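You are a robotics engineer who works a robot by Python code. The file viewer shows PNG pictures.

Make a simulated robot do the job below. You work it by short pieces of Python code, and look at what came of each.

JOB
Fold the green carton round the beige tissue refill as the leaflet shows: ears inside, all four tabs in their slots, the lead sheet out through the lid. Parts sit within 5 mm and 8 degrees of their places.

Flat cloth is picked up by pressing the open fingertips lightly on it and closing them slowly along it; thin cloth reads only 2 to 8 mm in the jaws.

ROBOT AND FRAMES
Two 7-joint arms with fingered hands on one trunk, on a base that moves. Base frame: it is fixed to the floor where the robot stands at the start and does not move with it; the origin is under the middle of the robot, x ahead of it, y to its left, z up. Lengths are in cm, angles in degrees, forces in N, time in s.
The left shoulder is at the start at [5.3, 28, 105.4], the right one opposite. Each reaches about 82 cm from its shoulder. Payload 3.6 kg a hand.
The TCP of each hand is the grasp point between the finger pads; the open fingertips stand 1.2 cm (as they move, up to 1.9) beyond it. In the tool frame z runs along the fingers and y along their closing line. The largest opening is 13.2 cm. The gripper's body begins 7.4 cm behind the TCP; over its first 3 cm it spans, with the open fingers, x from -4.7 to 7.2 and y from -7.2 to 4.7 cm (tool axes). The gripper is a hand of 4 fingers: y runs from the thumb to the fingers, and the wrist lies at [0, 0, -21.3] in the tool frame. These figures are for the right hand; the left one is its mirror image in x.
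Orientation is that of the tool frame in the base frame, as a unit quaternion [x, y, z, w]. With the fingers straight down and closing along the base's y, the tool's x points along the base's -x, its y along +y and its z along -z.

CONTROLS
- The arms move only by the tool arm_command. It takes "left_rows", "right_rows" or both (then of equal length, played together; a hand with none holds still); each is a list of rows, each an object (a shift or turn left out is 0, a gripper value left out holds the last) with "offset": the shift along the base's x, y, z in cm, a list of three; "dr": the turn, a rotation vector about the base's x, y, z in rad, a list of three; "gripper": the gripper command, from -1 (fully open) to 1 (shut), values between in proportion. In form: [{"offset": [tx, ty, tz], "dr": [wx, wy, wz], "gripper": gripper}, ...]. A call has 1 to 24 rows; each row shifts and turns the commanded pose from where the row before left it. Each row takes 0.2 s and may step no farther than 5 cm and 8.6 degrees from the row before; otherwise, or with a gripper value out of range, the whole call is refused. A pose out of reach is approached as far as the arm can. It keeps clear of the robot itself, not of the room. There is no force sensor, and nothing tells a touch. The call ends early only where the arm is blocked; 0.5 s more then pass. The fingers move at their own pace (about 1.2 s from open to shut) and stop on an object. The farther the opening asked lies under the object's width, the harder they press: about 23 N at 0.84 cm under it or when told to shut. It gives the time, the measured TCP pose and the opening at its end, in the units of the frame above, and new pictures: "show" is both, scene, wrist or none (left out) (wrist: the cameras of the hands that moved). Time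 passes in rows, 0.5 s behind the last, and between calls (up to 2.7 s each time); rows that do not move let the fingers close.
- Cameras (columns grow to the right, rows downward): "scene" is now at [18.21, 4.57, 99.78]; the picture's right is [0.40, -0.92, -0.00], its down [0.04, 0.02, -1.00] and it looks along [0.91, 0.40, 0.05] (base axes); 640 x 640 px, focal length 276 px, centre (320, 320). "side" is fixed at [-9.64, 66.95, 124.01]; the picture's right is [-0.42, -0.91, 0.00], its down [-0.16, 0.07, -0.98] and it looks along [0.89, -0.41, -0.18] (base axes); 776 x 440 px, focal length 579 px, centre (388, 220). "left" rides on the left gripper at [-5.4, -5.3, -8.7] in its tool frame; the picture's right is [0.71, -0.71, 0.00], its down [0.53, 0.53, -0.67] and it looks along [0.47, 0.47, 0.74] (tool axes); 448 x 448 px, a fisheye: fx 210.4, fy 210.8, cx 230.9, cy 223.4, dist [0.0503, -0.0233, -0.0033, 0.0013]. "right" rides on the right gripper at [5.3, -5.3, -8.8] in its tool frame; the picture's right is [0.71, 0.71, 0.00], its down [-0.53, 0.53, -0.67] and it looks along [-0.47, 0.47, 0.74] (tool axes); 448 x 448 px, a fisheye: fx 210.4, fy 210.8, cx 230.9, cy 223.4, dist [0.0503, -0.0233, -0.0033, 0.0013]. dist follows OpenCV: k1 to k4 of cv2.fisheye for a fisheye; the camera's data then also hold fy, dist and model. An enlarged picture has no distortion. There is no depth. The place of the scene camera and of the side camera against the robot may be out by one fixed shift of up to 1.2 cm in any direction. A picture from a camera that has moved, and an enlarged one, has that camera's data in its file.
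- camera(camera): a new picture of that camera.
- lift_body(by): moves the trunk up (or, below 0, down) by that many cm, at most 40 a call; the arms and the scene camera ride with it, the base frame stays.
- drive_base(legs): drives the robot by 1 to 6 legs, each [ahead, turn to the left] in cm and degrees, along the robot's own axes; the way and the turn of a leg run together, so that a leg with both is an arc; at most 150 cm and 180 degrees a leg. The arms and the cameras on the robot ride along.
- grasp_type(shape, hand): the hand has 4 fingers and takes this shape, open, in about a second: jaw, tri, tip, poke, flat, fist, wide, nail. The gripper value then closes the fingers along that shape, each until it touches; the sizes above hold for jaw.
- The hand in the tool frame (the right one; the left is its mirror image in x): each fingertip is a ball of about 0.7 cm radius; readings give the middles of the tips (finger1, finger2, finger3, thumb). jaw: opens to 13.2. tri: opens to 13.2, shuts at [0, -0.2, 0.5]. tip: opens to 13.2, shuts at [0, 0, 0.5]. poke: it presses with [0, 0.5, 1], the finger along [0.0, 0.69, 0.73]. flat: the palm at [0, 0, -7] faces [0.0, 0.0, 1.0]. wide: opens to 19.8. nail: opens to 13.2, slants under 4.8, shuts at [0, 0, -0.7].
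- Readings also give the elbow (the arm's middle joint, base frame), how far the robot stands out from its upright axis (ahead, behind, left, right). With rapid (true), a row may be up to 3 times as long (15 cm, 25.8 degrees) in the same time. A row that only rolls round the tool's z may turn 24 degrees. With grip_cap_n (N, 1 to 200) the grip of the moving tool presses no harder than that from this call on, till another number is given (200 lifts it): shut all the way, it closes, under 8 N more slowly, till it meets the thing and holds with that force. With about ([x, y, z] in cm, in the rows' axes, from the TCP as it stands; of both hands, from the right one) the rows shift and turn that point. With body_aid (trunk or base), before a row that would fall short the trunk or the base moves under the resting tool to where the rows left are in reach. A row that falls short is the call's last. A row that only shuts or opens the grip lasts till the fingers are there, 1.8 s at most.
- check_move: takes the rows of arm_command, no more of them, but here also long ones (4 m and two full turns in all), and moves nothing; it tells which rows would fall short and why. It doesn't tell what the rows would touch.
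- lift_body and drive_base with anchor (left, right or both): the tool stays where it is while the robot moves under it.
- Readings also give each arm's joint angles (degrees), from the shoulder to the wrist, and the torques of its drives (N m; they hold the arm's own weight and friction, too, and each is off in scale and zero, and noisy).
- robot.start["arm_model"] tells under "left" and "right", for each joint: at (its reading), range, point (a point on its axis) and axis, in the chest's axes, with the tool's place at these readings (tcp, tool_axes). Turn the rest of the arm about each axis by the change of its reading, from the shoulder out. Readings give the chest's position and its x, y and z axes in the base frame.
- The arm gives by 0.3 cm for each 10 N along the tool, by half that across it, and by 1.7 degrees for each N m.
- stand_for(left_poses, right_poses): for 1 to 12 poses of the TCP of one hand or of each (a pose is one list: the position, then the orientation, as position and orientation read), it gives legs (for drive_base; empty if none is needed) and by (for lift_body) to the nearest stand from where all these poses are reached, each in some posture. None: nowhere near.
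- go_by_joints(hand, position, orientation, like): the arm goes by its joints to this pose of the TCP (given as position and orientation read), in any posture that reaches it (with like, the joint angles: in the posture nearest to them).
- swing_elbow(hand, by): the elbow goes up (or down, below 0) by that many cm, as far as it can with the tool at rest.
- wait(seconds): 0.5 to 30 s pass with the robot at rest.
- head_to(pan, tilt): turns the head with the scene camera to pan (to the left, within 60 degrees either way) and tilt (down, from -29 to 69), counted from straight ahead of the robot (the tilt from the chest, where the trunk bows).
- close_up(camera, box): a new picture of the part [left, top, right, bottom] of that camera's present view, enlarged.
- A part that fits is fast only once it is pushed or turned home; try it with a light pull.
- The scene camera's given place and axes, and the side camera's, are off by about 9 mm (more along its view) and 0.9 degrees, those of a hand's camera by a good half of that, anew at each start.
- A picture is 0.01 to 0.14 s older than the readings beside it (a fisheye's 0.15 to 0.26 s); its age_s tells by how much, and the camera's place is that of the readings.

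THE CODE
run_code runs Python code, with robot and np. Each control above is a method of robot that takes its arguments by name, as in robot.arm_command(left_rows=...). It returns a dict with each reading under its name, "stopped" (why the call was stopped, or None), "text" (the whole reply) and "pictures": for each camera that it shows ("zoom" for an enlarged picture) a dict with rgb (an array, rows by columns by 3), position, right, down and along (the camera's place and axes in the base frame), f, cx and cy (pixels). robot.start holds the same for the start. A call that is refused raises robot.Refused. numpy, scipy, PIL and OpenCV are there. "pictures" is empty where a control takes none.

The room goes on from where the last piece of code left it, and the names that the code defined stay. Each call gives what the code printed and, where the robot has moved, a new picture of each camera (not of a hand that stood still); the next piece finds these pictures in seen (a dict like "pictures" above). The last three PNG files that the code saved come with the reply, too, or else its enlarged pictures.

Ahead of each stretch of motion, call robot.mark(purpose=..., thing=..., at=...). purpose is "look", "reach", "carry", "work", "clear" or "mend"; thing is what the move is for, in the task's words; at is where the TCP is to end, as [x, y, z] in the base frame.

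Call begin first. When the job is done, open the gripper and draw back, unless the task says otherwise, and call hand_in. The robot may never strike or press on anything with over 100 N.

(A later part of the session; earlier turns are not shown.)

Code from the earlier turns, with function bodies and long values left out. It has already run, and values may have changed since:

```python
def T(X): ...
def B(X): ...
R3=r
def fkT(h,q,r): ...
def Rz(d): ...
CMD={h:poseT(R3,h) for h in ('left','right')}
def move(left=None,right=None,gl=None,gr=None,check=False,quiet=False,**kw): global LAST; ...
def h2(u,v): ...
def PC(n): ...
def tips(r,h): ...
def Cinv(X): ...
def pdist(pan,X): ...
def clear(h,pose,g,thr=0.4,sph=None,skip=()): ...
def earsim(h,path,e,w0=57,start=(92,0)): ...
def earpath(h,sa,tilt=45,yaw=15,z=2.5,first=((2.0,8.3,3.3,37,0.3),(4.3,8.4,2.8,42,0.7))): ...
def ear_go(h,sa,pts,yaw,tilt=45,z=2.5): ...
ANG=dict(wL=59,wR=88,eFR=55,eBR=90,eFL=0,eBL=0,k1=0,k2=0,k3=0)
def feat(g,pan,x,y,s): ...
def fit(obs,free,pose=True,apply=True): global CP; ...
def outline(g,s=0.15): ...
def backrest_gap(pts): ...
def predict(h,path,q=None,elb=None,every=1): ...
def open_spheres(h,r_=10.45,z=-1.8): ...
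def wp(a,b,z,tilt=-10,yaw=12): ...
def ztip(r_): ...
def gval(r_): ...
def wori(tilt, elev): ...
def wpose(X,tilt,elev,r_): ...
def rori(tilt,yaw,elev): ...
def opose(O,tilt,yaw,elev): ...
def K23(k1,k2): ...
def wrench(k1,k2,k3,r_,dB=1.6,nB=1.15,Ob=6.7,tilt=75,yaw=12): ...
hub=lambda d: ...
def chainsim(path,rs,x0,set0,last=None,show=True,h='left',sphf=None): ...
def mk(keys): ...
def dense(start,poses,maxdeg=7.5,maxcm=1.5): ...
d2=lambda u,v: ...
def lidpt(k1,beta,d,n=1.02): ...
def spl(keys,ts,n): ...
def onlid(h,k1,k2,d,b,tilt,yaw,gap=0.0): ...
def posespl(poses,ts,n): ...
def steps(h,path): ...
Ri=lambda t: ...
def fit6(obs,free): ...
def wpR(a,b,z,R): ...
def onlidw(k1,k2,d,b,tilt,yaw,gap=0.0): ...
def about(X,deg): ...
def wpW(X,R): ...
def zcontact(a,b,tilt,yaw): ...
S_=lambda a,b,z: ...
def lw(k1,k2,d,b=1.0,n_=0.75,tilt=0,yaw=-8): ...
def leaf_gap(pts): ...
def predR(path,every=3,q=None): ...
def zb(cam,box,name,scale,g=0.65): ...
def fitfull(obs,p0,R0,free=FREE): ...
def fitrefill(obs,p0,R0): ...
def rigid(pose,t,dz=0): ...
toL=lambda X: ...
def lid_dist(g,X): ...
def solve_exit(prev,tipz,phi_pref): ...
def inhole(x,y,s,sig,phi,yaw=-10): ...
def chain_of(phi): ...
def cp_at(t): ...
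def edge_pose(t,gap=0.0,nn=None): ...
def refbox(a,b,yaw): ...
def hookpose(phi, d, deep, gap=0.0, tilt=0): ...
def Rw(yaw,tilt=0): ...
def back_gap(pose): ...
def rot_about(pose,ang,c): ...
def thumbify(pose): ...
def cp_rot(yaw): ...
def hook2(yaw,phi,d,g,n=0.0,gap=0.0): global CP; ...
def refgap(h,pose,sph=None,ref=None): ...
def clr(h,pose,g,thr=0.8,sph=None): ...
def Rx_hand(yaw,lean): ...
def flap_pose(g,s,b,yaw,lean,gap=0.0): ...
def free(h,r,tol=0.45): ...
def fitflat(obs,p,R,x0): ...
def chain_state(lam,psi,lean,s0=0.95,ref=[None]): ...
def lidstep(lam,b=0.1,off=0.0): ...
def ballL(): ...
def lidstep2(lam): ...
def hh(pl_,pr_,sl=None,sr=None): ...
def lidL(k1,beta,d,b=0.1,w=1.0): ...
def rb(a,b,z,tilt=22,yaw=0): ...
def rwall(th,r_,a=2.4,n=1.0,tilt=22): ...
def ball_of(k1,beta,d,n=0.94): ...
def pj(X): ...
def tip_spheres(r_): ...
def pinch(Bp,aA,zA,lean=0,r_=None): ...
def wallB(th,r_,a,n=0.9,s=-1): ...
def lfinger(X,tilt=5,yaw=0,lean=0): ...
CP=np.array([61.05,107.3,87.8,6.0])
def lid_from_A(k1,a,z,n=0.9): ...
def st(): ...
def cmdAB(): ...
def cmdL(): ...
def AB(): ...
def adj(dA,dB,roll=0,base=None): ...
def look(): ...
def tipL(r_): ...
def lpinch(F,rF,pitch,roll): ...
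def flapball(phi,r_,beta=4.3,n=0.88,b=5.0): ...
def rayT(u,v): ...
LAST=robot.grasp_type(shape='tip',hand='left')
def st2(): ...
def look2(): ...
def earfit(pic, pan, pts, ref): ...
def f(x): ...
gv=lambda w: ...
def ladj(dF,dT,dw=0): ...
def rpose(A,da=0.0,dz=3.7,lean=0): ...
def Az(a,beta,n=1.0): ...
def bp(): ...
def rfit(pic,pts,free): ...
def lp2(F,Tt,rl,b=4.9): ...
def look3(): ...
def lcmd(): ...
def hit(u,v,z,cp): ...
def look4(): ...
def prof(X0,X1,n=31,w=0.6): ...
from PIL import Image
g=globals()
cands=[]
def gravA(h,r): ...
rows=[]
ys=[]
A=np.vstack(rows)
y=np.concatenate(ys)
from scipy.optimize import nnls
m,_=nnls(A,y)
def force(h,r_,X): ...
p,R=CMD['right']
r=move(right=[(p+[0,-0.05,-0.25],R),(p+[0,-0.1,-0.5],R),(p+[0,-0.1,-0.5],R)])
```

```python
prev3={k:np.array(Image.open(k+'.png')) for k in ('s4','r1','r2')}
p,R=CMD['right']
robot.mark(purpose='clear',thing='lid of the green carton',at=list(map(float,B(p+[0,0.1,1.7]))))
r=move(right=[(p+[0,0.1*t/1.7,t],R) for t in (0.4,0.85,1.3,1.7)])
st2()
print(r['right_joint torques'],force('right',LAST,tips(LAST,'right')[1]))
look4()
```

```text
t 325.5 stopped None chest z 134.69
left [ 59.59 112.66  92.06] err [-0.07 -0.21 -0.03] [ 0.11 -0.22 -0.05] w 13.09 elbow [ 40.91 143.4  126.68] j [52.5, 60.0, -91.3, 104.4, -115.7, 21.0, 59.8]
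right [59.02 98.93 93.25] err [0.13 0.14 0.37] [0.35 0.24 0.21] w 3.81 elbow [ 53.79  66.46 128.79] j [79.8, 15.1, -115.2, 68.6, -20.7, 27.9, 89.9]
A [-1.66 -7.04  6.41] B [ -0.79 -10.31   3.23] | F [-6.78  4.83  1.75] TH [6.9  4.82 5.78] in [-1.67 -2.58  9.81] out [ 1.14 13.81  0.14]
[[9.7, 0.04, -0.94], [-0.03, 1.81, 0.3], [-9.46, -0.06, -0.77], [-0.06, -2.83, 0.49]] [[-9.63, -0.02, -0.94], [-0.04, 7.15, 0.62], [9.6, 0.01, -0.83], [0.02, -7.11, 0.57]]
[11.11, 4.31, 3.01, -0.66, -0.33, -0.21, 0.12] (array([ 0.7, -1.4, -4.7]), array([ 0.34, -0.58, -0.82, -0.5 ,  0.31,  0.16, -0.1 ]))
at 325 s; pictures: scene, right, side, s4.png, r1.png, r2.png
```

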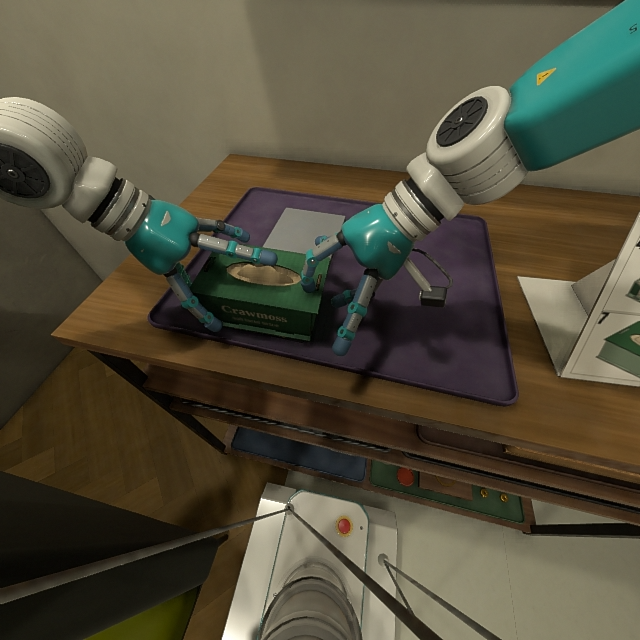

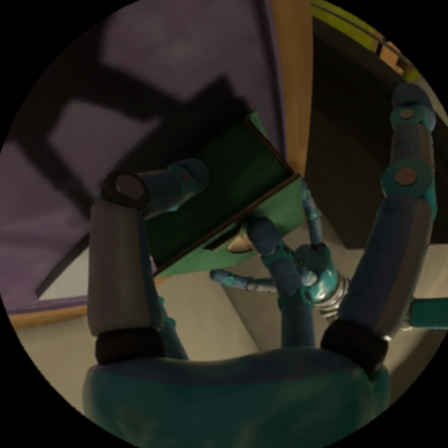

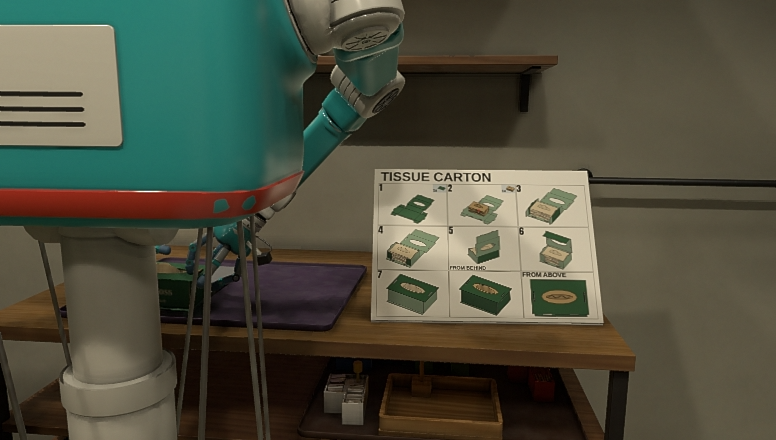

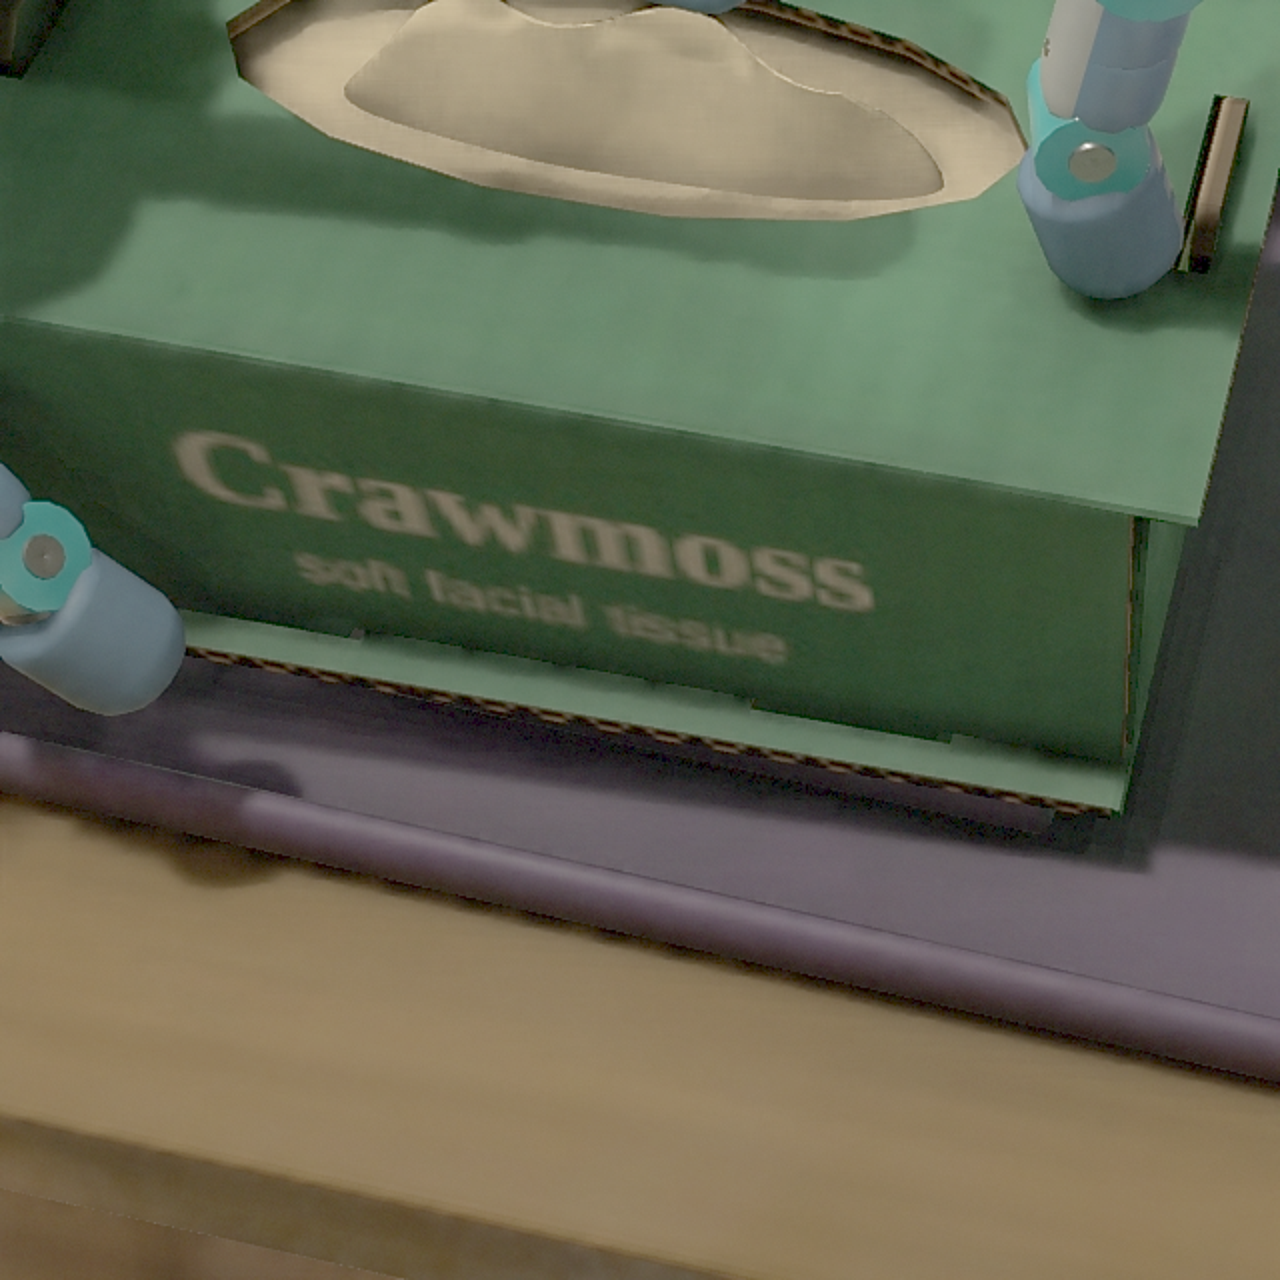

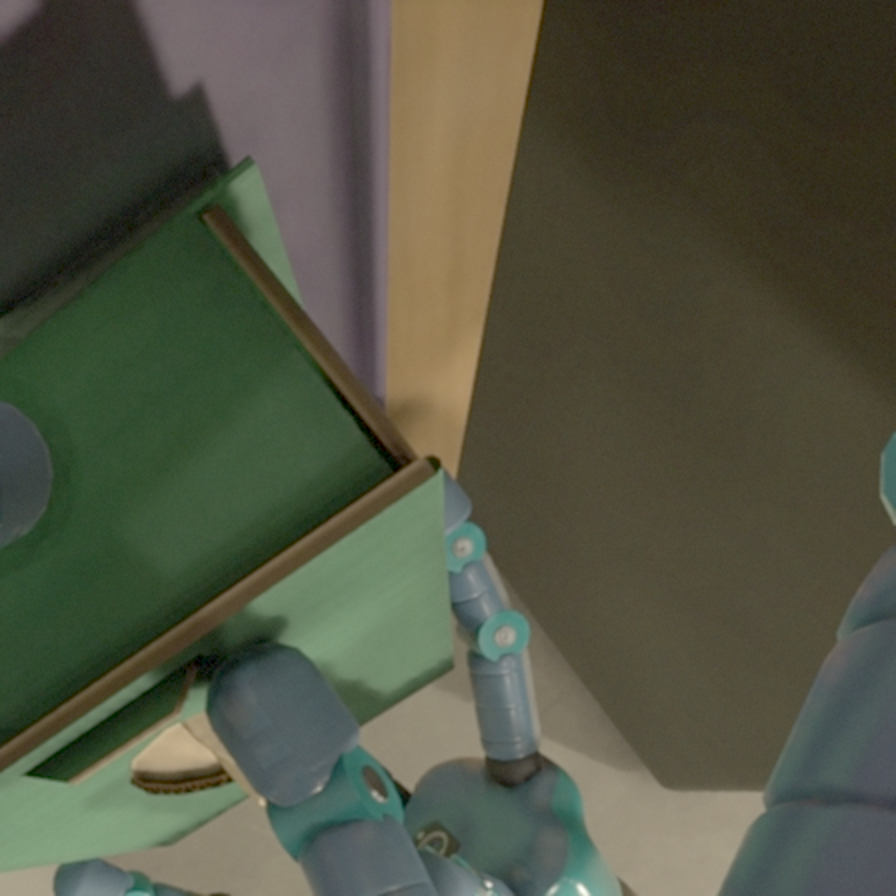

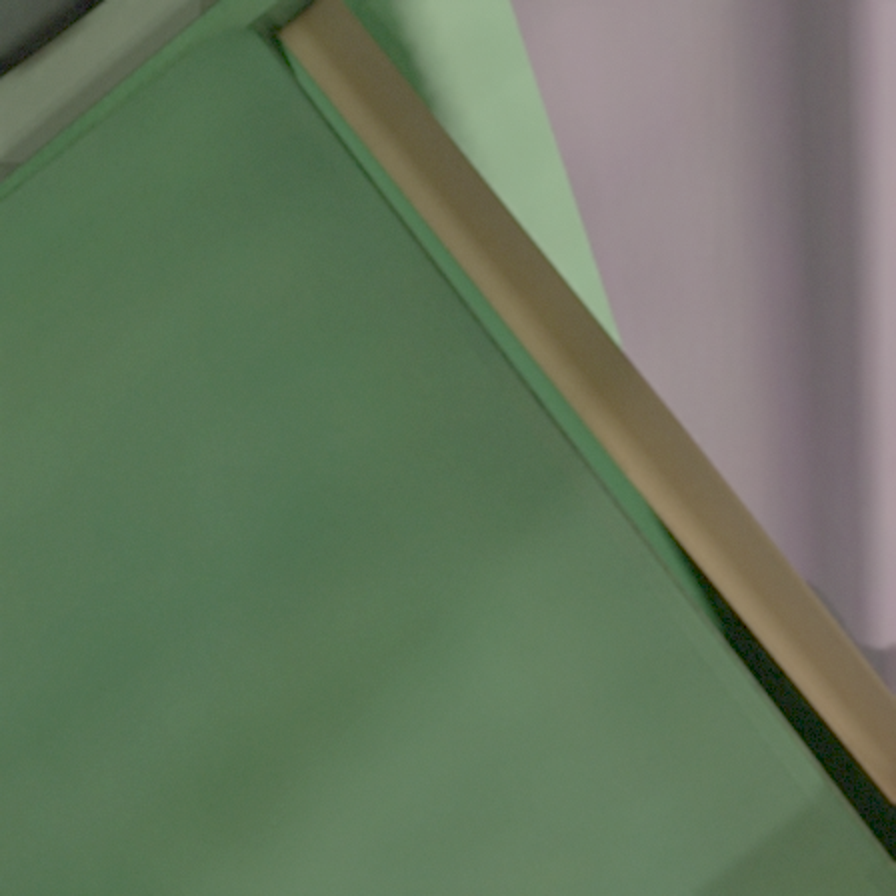

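```python
Rc=Rz(CP[3])
p,R=CMD['right']; pl,Rl=CMD['left']
offs=[(0.15,0.2),(0.3,0.5),(0.35,1.1),(0.2,2.1),(-0.5,3.4),(-1.7,4.8),(-3.2,6.0),(-4.4,6.8),(-5,7.2)]
pr=[(p+Rc@[0,b_,z_],R) for b_,z_ in offs]
gr=[0.28,0.15,0.02,-0.1,-0.3,-0.55,-0.8,-1,-1]
sl=[0.6,1.8,3.4,5.2,7.0,8.6,9.8,10.6,11]
pll=[(pl+Rc@np.array([0,0.6,0.8])*s_,Rl) for s_ in sl]
predR(pr,every=4); predict('left',pll,every=4)
move(left=pll,right=pr,gl=[-1]*9,gr=gr,check=True)
robot.mark(purpose='clear',thing='green carton',at=list(map(float,B(pr[-1][0]))))
r=move(left=pll,right=pr,gl=[-1]*9,gr=gr)
st2()
zb('scene',[190,225,340,375],'s5',2,0.5)
```

```text
0 [  80.   14. -115.   68.  -21.   28.   90.] elbow [ 53.86  66.92 128.71] err 0.0 leaf 13.9
4 [  84.   18. -116.   74.  -20.   27.   92.] elbow [ 54.56  65.78 131.75] err 0.0 leaf 14.6
8 [  89.   28. -116.   85.  -20.   26.   92.] elbow [ 54.84  61.35 135.65] err 0.0 leaf 13.3
0 [  54.   61.  -92.  104. -112.   20.   57.] elbow [ 40.88 143.22 127.31] err 0.0 gap 15.5
4 [ 59.  71. -94. 110. -98.  21.  45.] elbow [ 38.89 145.86 132.22] err 0.0 gap 17.9
8 [ 60.  77. -92. 113. -87.  23.  35.] elbow [ 36.88 147.27 134.62] err 0.0 gap 18.9
every row is in reach
left fingertips at the last pose, as now bent (base frame): [[116.0, 80.8, 96.8], [104.8, 76.5, 98.5], [106.0, 67.6, 106.6], [117.0, 70.2, 102.4]]
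right fingertips at the last pose, as now bent (base frame): [[88.5, 52.8, 101.3], [98.5, 53.1, 101.2], [107.3, 49.1, 100.6], [97.7, 49.8, 98.0]]
t 327.8 stopped None chest z 134.7
left [ 59.34 119.35 100.93] err [-0.   -0.11  0.04] [ 0.11 -0.22 -0.05] w 13.21 elbow [ 37.36 146.57 134.81] j [61.7, 77.1, -93.9, 113.9, -88.7, 22.1, 37.4]
right [ 59.3   93.77 100.27] err [ 0.16 -0.02  0.19] [-0.1   0.08  0.11] w 13.13 elbow [ 55.16  61.26 136.02] j [89.1, 28.3, -116.5, 86.0, -20.1, 26.5, 91.9]
A [-2.76 -7.98 16.89] B [ -0.07 -18.78   7.33] | F [-6.87 11.66 10.77] TH [ 7.18 11.51 14.62] in [-1.6   4.12 18.68] out [ 1.21 20.5   9.01]
[[9.7, 0.04, -0.94], [0.0, 7.38, 0.48], [-9.46, -0.06, -0.77], [0.1, -7.29, 0.55]] [[-9.63, -0.02, -0.94], [-0.05, 7.26, 0.39], [9.6, 0.01, -0.83], [-0.02, -7.31, 0.65]]
at 328 s; pictures: scene, right, left, side, s5.png
```

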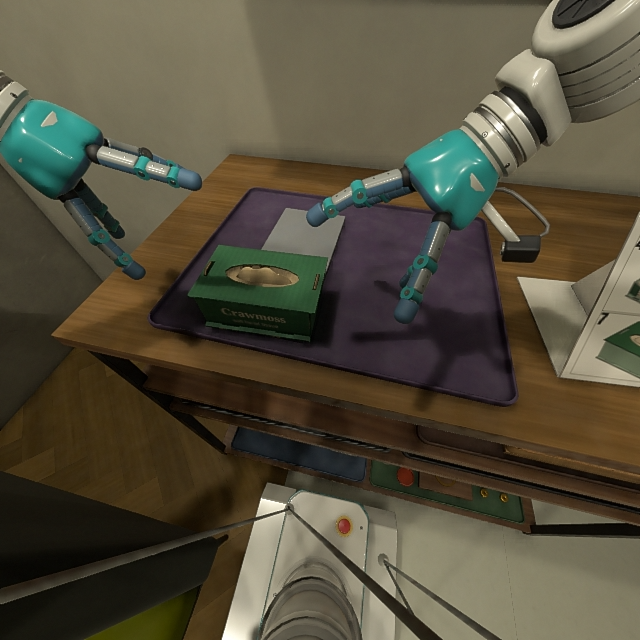

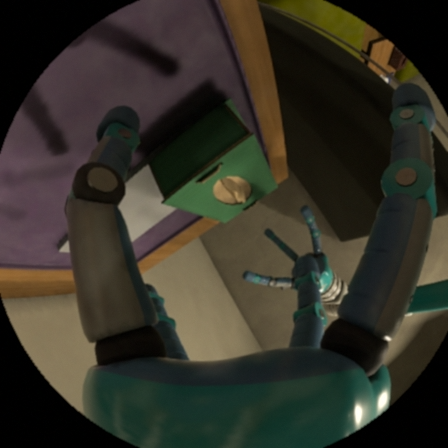

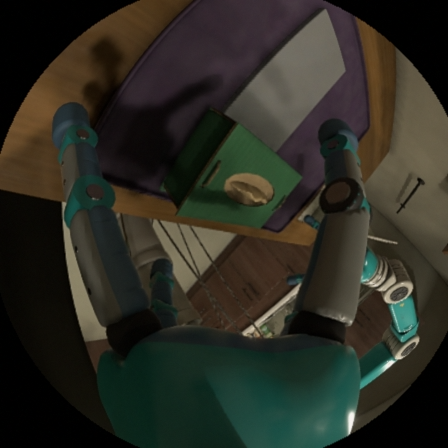

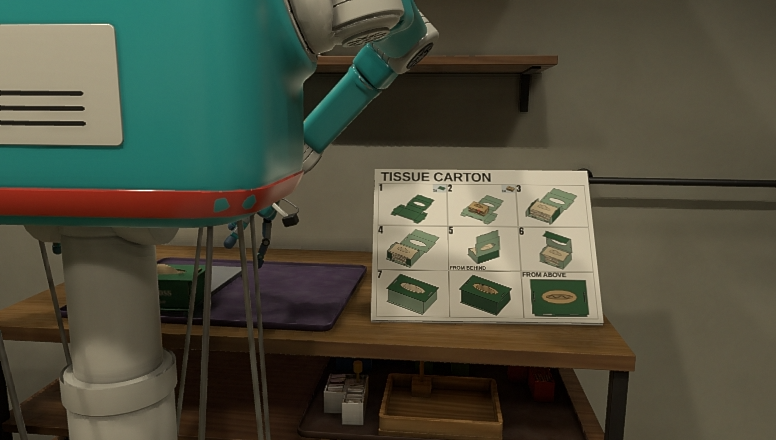

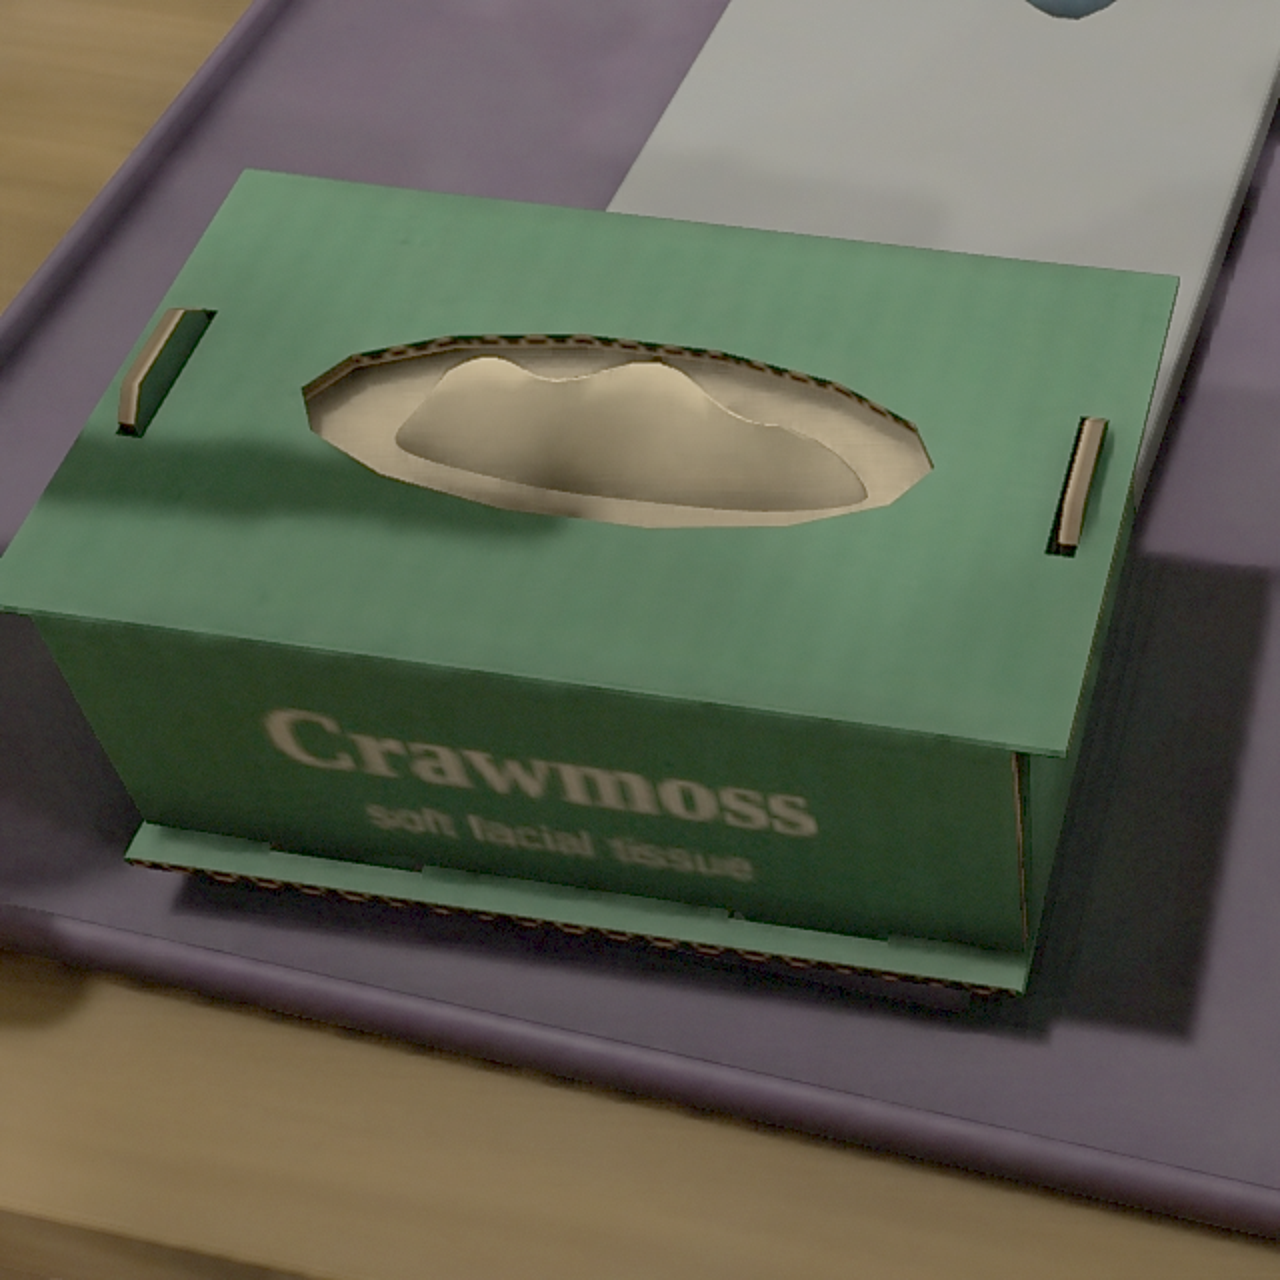

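```python
zb('right',[140,90,290,240],'r3',2,0.5); zb('left',[155,95,305,245],'l3',2,0.5); zb('scene',[195,310,320,350],'s6',2,0.4)
```

```text
at 328 s; pictures: r3.png, l3.png, s6.png
```

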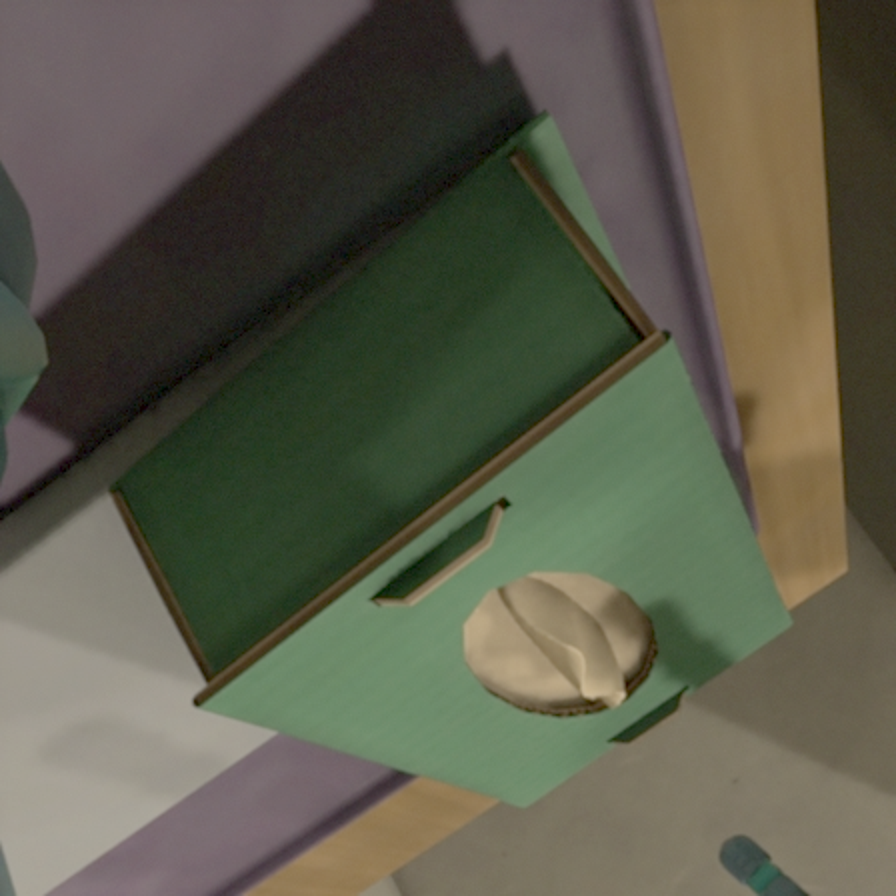

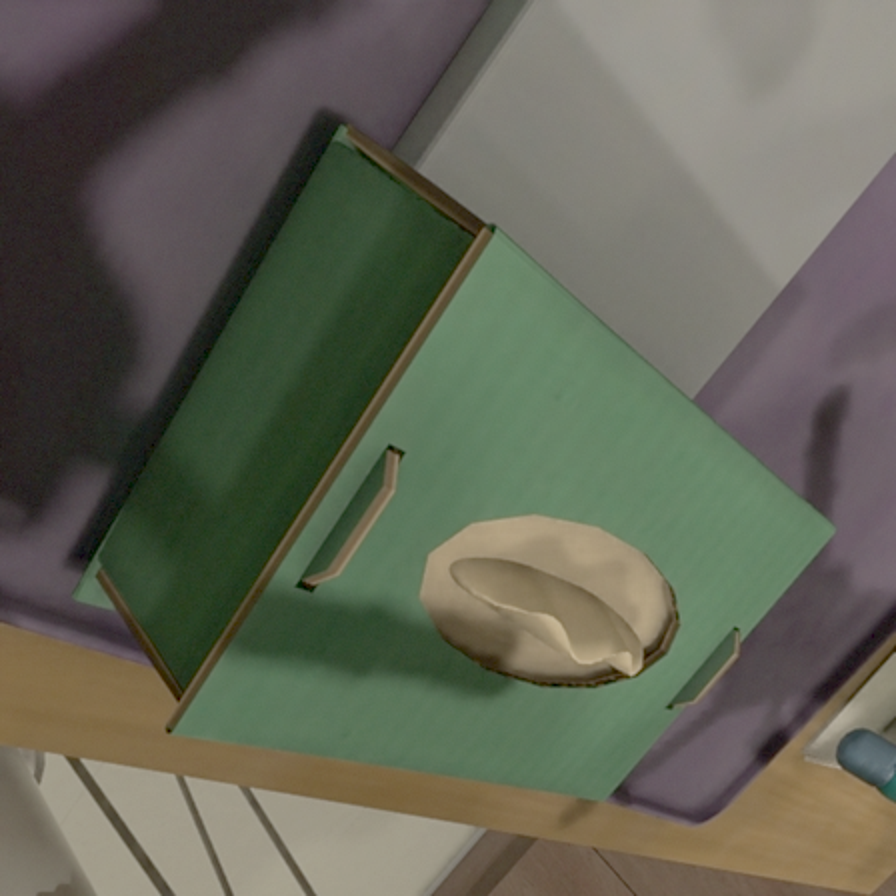

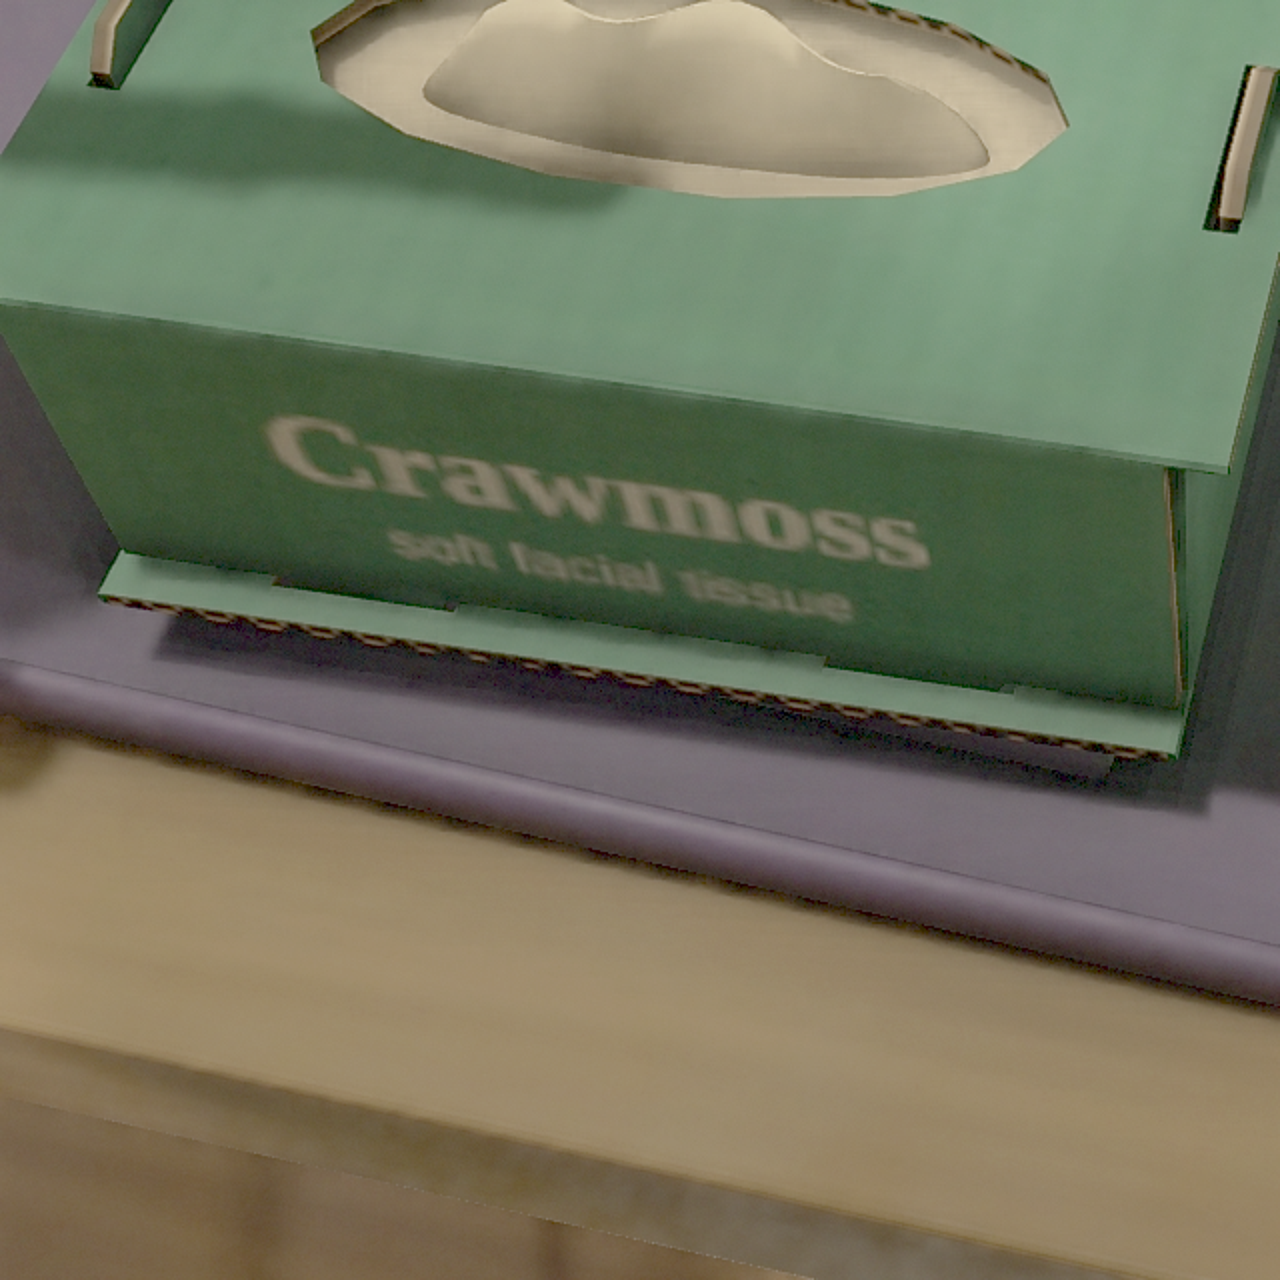

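```python
zb('right',[205,92,265,152],'r4',2,0.45); zb('left',[152,165,212,225],'l4',2,0.4); zb('side',[372,268,602,324],'leaf',2,0.7)
```

```text
at 328 s; pictures: r4.png, l4.png, leaf.png
```

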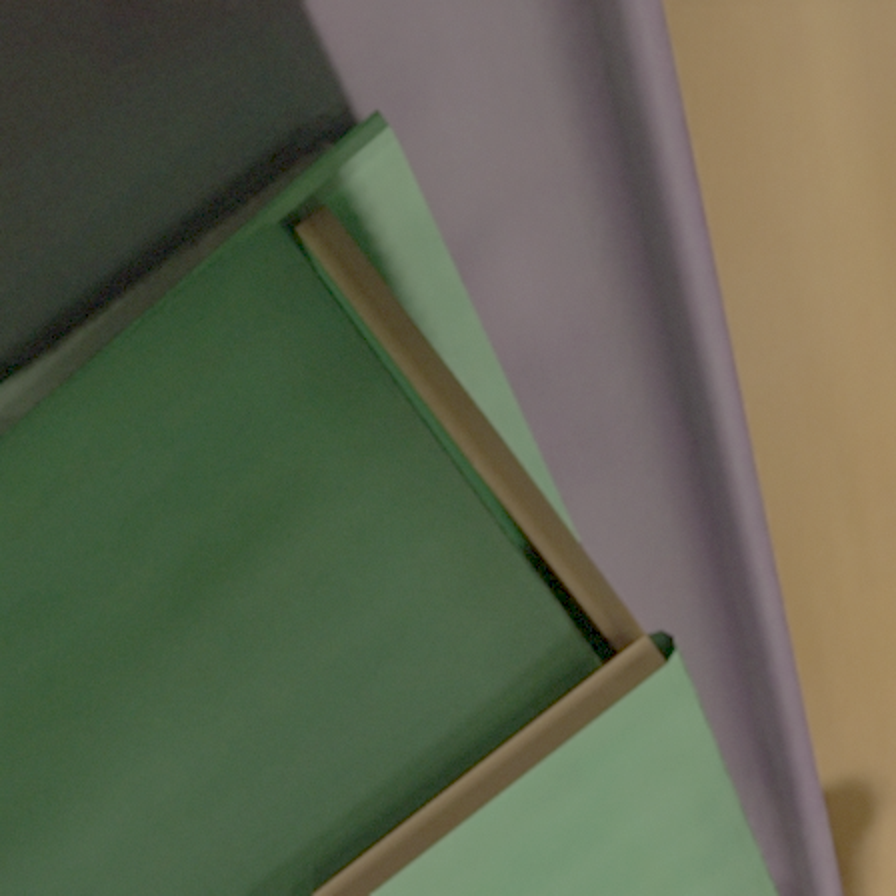

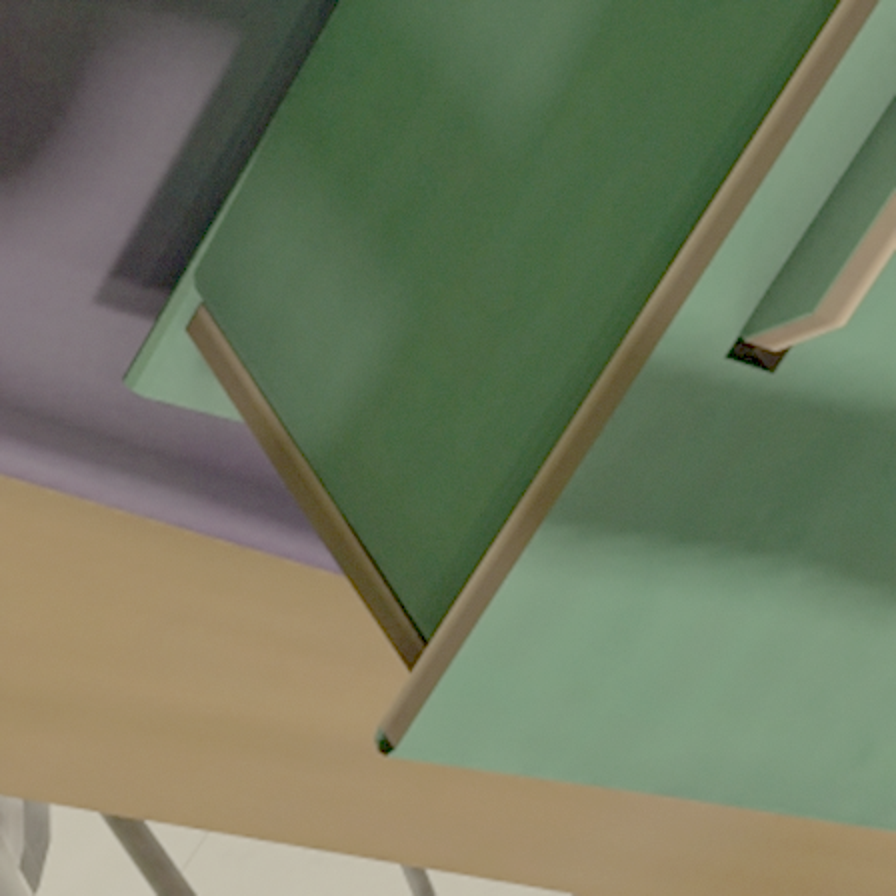

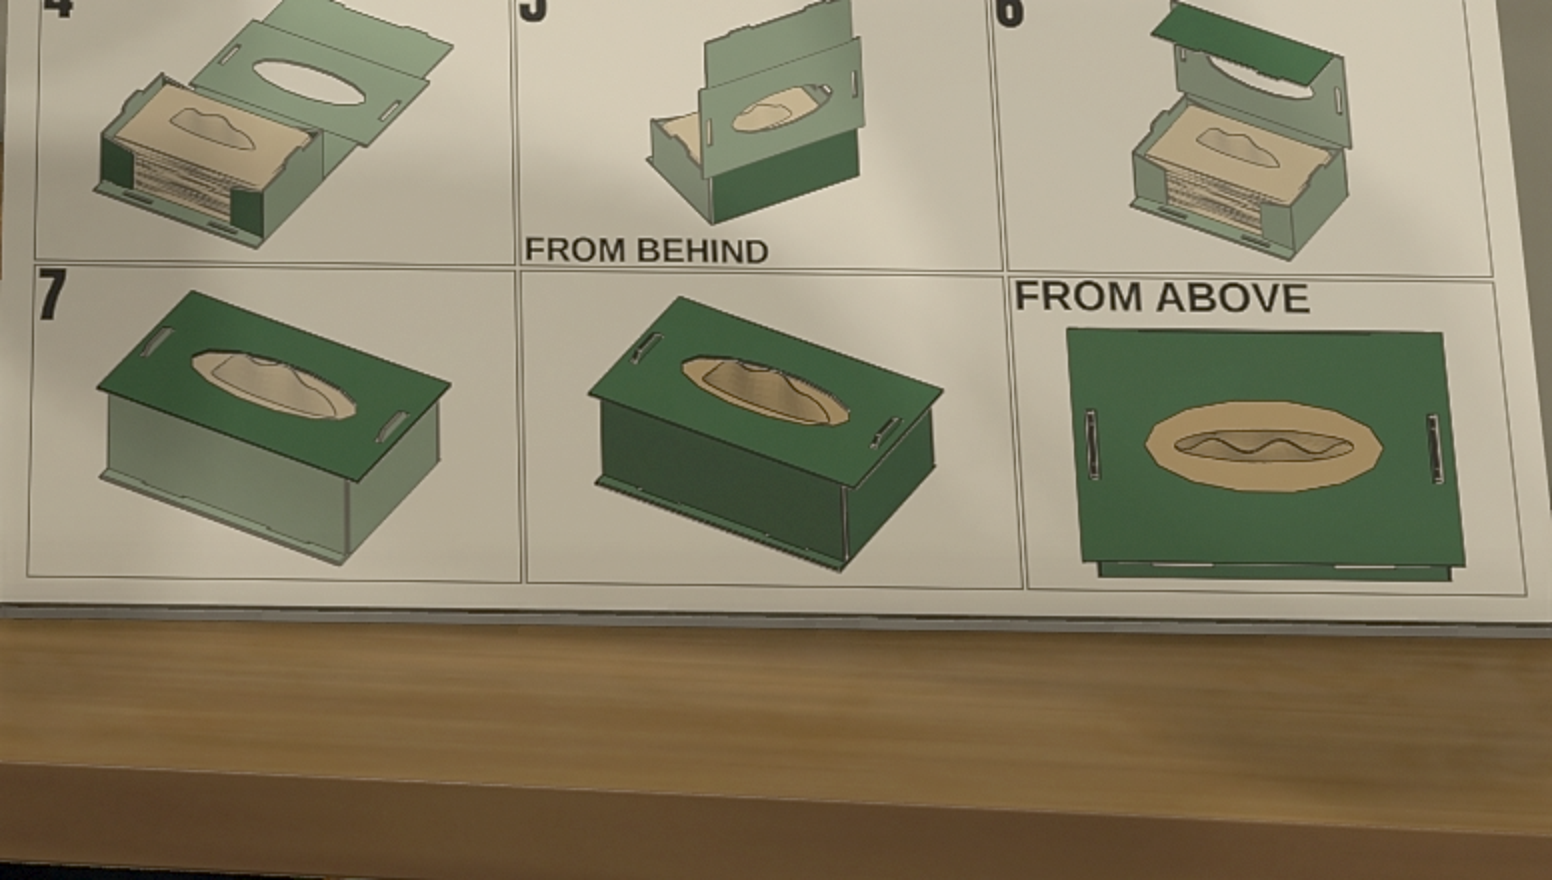

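```python
import cv2
a0=np.array(Image.open('r4.png').convert('L')).astype(np.float32); s0=np.array(Image.open('s5.png').convert('L')).astype(np.float32)
obs=[('r3','lid',-0.05,-8.42,0,0,0)]
r=robot.wait(seconds=6); LAST=r
zb('right',[205,92,265,152],'r5',2,0.45); zb('scene',[190,225,340,375],'s7',2,0.5)
a1=np.array(Image.open('r5.png').convert('L')).astype(np.float32); s1=np.array(Image.open('s7.png').convert('L')).astype(np.float32)
for nm,(x0,y0,x1,y1),A0,A1 in (('base corner',(300,80,430,200),a0,a1),('lid corner',(560,590,720,720),a0,a1),('scene lid front',(900,680,1100,800),s0,s1),('scene lip',(850,900,1080,1030),s0,s1)):
    print(nm,np.round(cv2.phaseCorrelate(A0[y0:y1,x0:x1].copy(),A1[y0:y1,x0:x1].copy(),cv2.createHanningWindow((x1-x0,y1-y0),cv2.CV_32F))[0],1))
```

```text
base corner [-1.2  3.8]
lid corner [-2.4  1. ]
scene lid front [-0.2  0.2]
scene lip [-0.4  0.6]
at 334 s; pictures: scene, side, r5.png, s7.png
```

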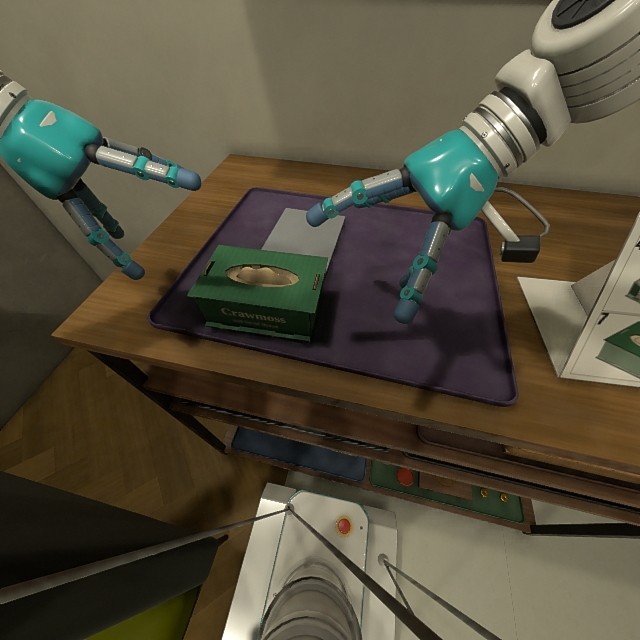

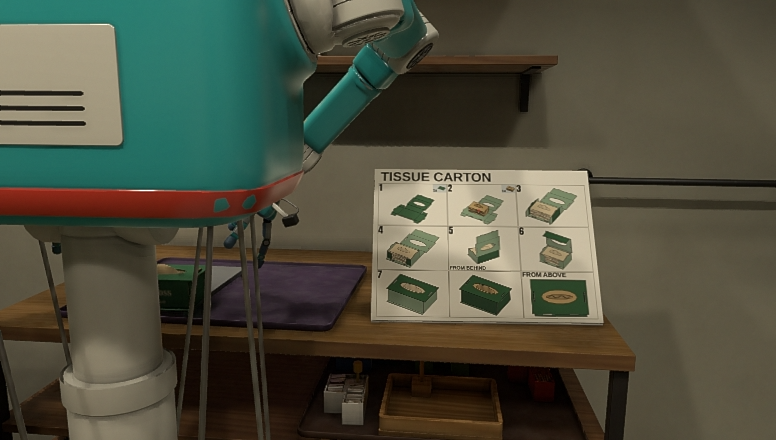

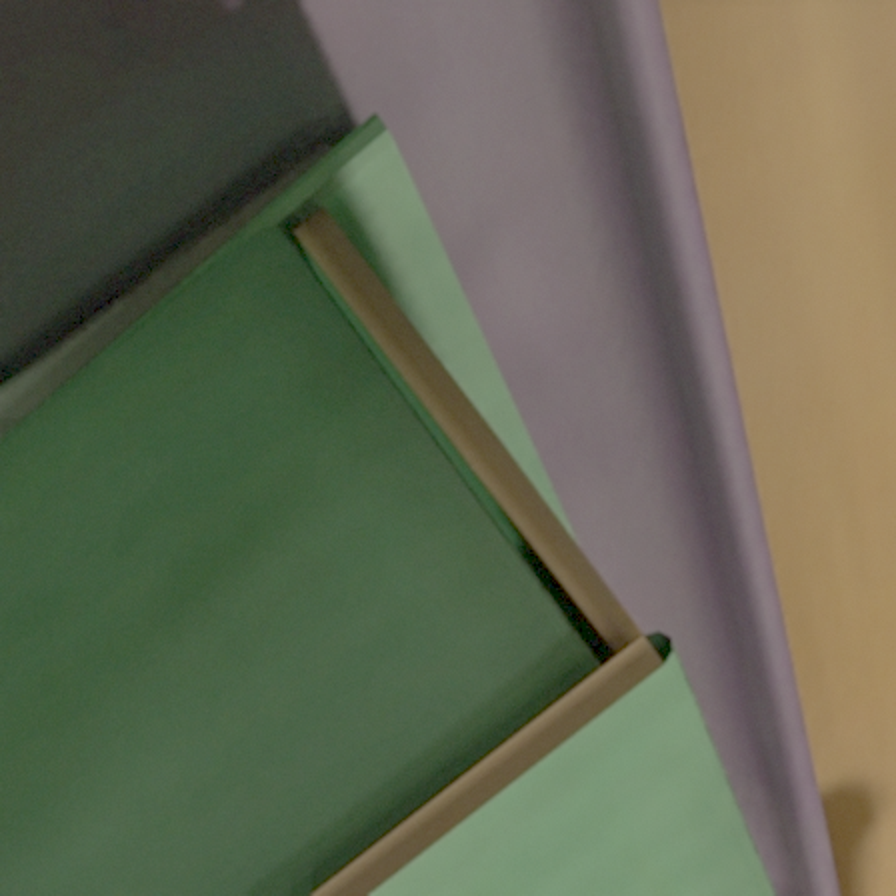

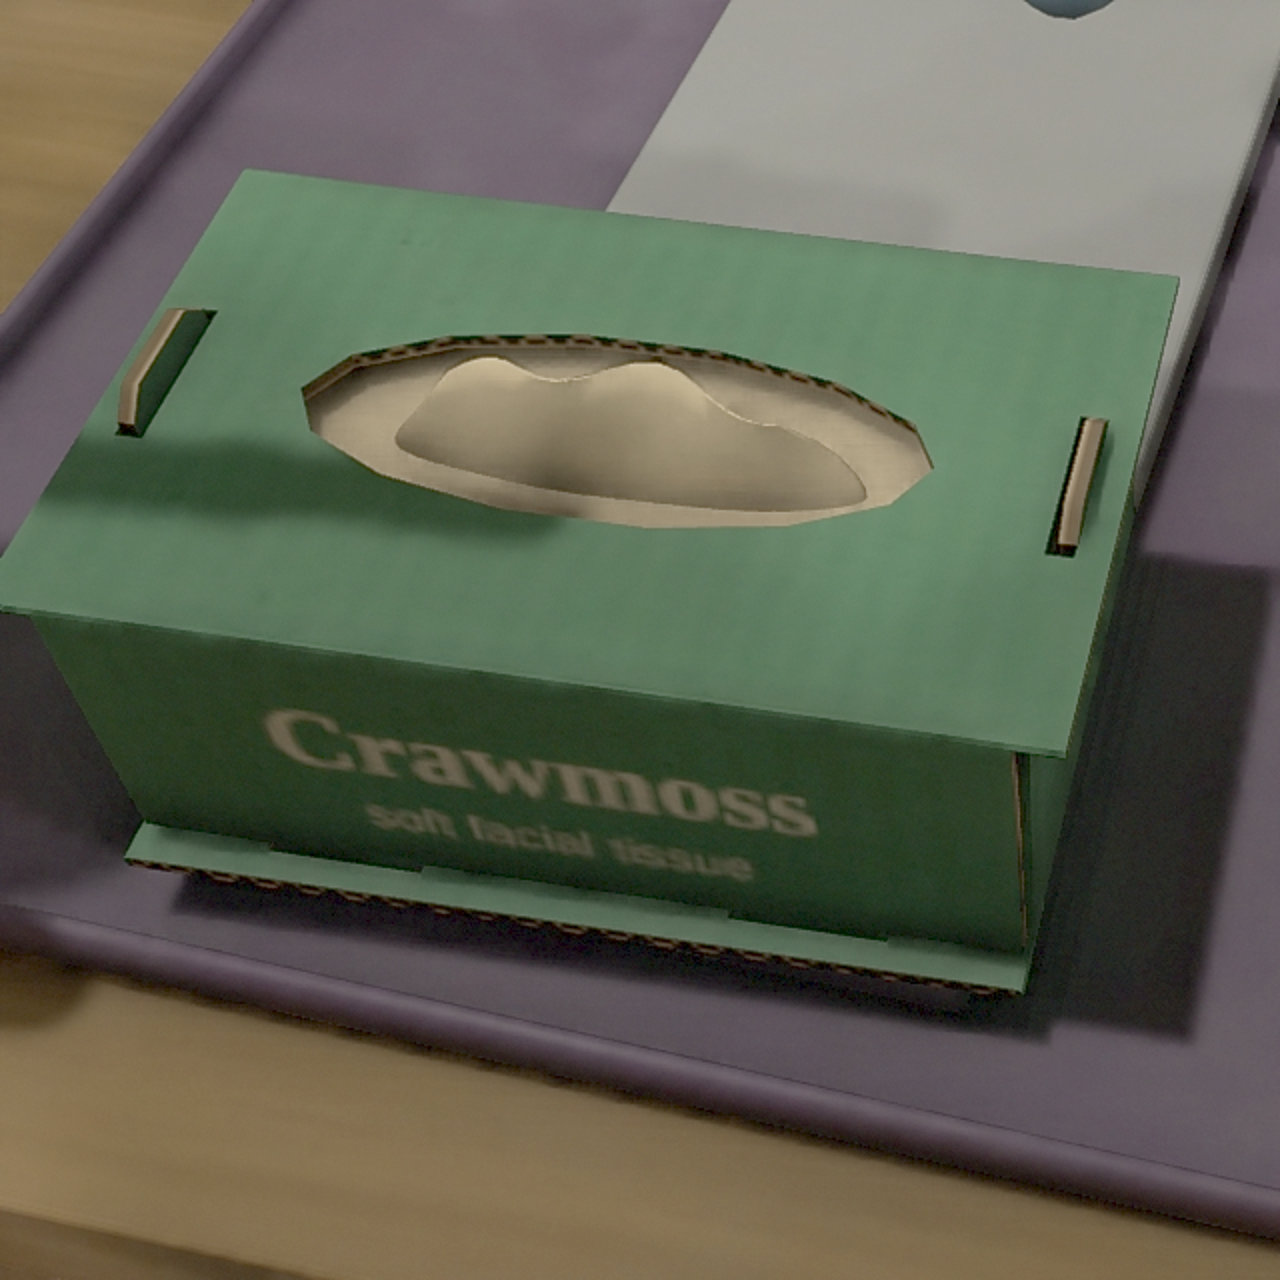

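```python
g7,off=rfit('s7',[('base',-5.91,7.72,0,126,859),('base',-5.91,-7.72,0,1026,989),('lid',-0.05,8.42,0.15,246,169),('lid',-0.05,-8.42,0.15,1179,276),('lid',10.47,-8.42,0.15,1066,750),('flap',5.39,7.62,-0.15,146,821),('flap',5.39,-7.62,-0.15,1023,951)],['k1','k2','k3'])
def rayC(n,u,v):
    pc=PC(n); u,v=h2(u,v); d=pc['along']+pc['right']*(u-pc['cx'])/pc['f']+pc['down']*(v-pc['cy'])/pc['f']
    o=Cinv(T(np.array(pc['position']))); e=Cinv(T(np.array(pc['position'])+d*100)); return o,(e-o)/np.linalg.norm(e-o)
def onC(n,u,v,z):
    o,d=rayC(n,u,v); return (o+d*(z-o[2])/d[2]).round(2)
for z in (4.8,5.0,5.2):
    print('z',z,'scene sheet ends',onC('s7',396,440,z),onC('s7',866,497,z),'| left cam L end',onC('l3',451,568,z),'| right cam R end',onC('r3',499,590,z))
print('hole ends scene',onC('s7',305,408,5.6),onC('s7',934,468,5.6),'left cam',onC('l3',424,572,5.6),'right cam',onC('r3',500,585,5.6))
print('slots scene',onC('s7',167,372,5.6),onC('s7',1076,487,5.6),'left cam',onC('l3',352,518,5.6),'right cam',onC('r3',442,552,5.6))
```

```text
off [-0.14 -0.    0.27] {'k1': np.float64(87.8), 'k2': np.float64(92.2), 'k3': np.float64(89.7)} beta 0.0 phi 89.7 [5.  3.1 5.  3.2 1.4 1.8 0.4]
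z 4.8 scene sheet ends [-0.13  3.9   4.8 ] [-0.03 -4.08  4.8 ] | left cam L end [-0.54  3.96  4.8 ] | right cam R end [ 0.26 -3.29  4.8 ]
z 5.0 scene sheet ends [-0.32  3.78  5.  ] [-0.22 -4.15  5.  ] | left cam L end [-0.47  4.21  5.  ] | right cam R end [ 0.2  -3.68  5.  ]
z 5.2 scene sheet ends [-0.51  3.66  5.2 ] [-0.41 -4.21  5.2 ] | left cam L end [-0.41  4.45  5.2 ] | right cam R end [ 0.13 -4.06  5.2 ]
hole ends scene [-0.44  5.14  5.6 ] [ 0.03 -5.25  5.6 ] left cam [-0.57  5.56  5.6 ] right cam [-0.09 -4.99  5.6 ]
slots scene [-0.04  7.71  5.6 ] [ 0.01 -7.55  5.6 ] left cam [-0.12  8.03  5.6 ] right cam [ 0.13 -7.35  5.6 ]
at 334 s; pictures: none, as the robot has not moved
```

Request:
hand_in()

```text
Handed in.
```

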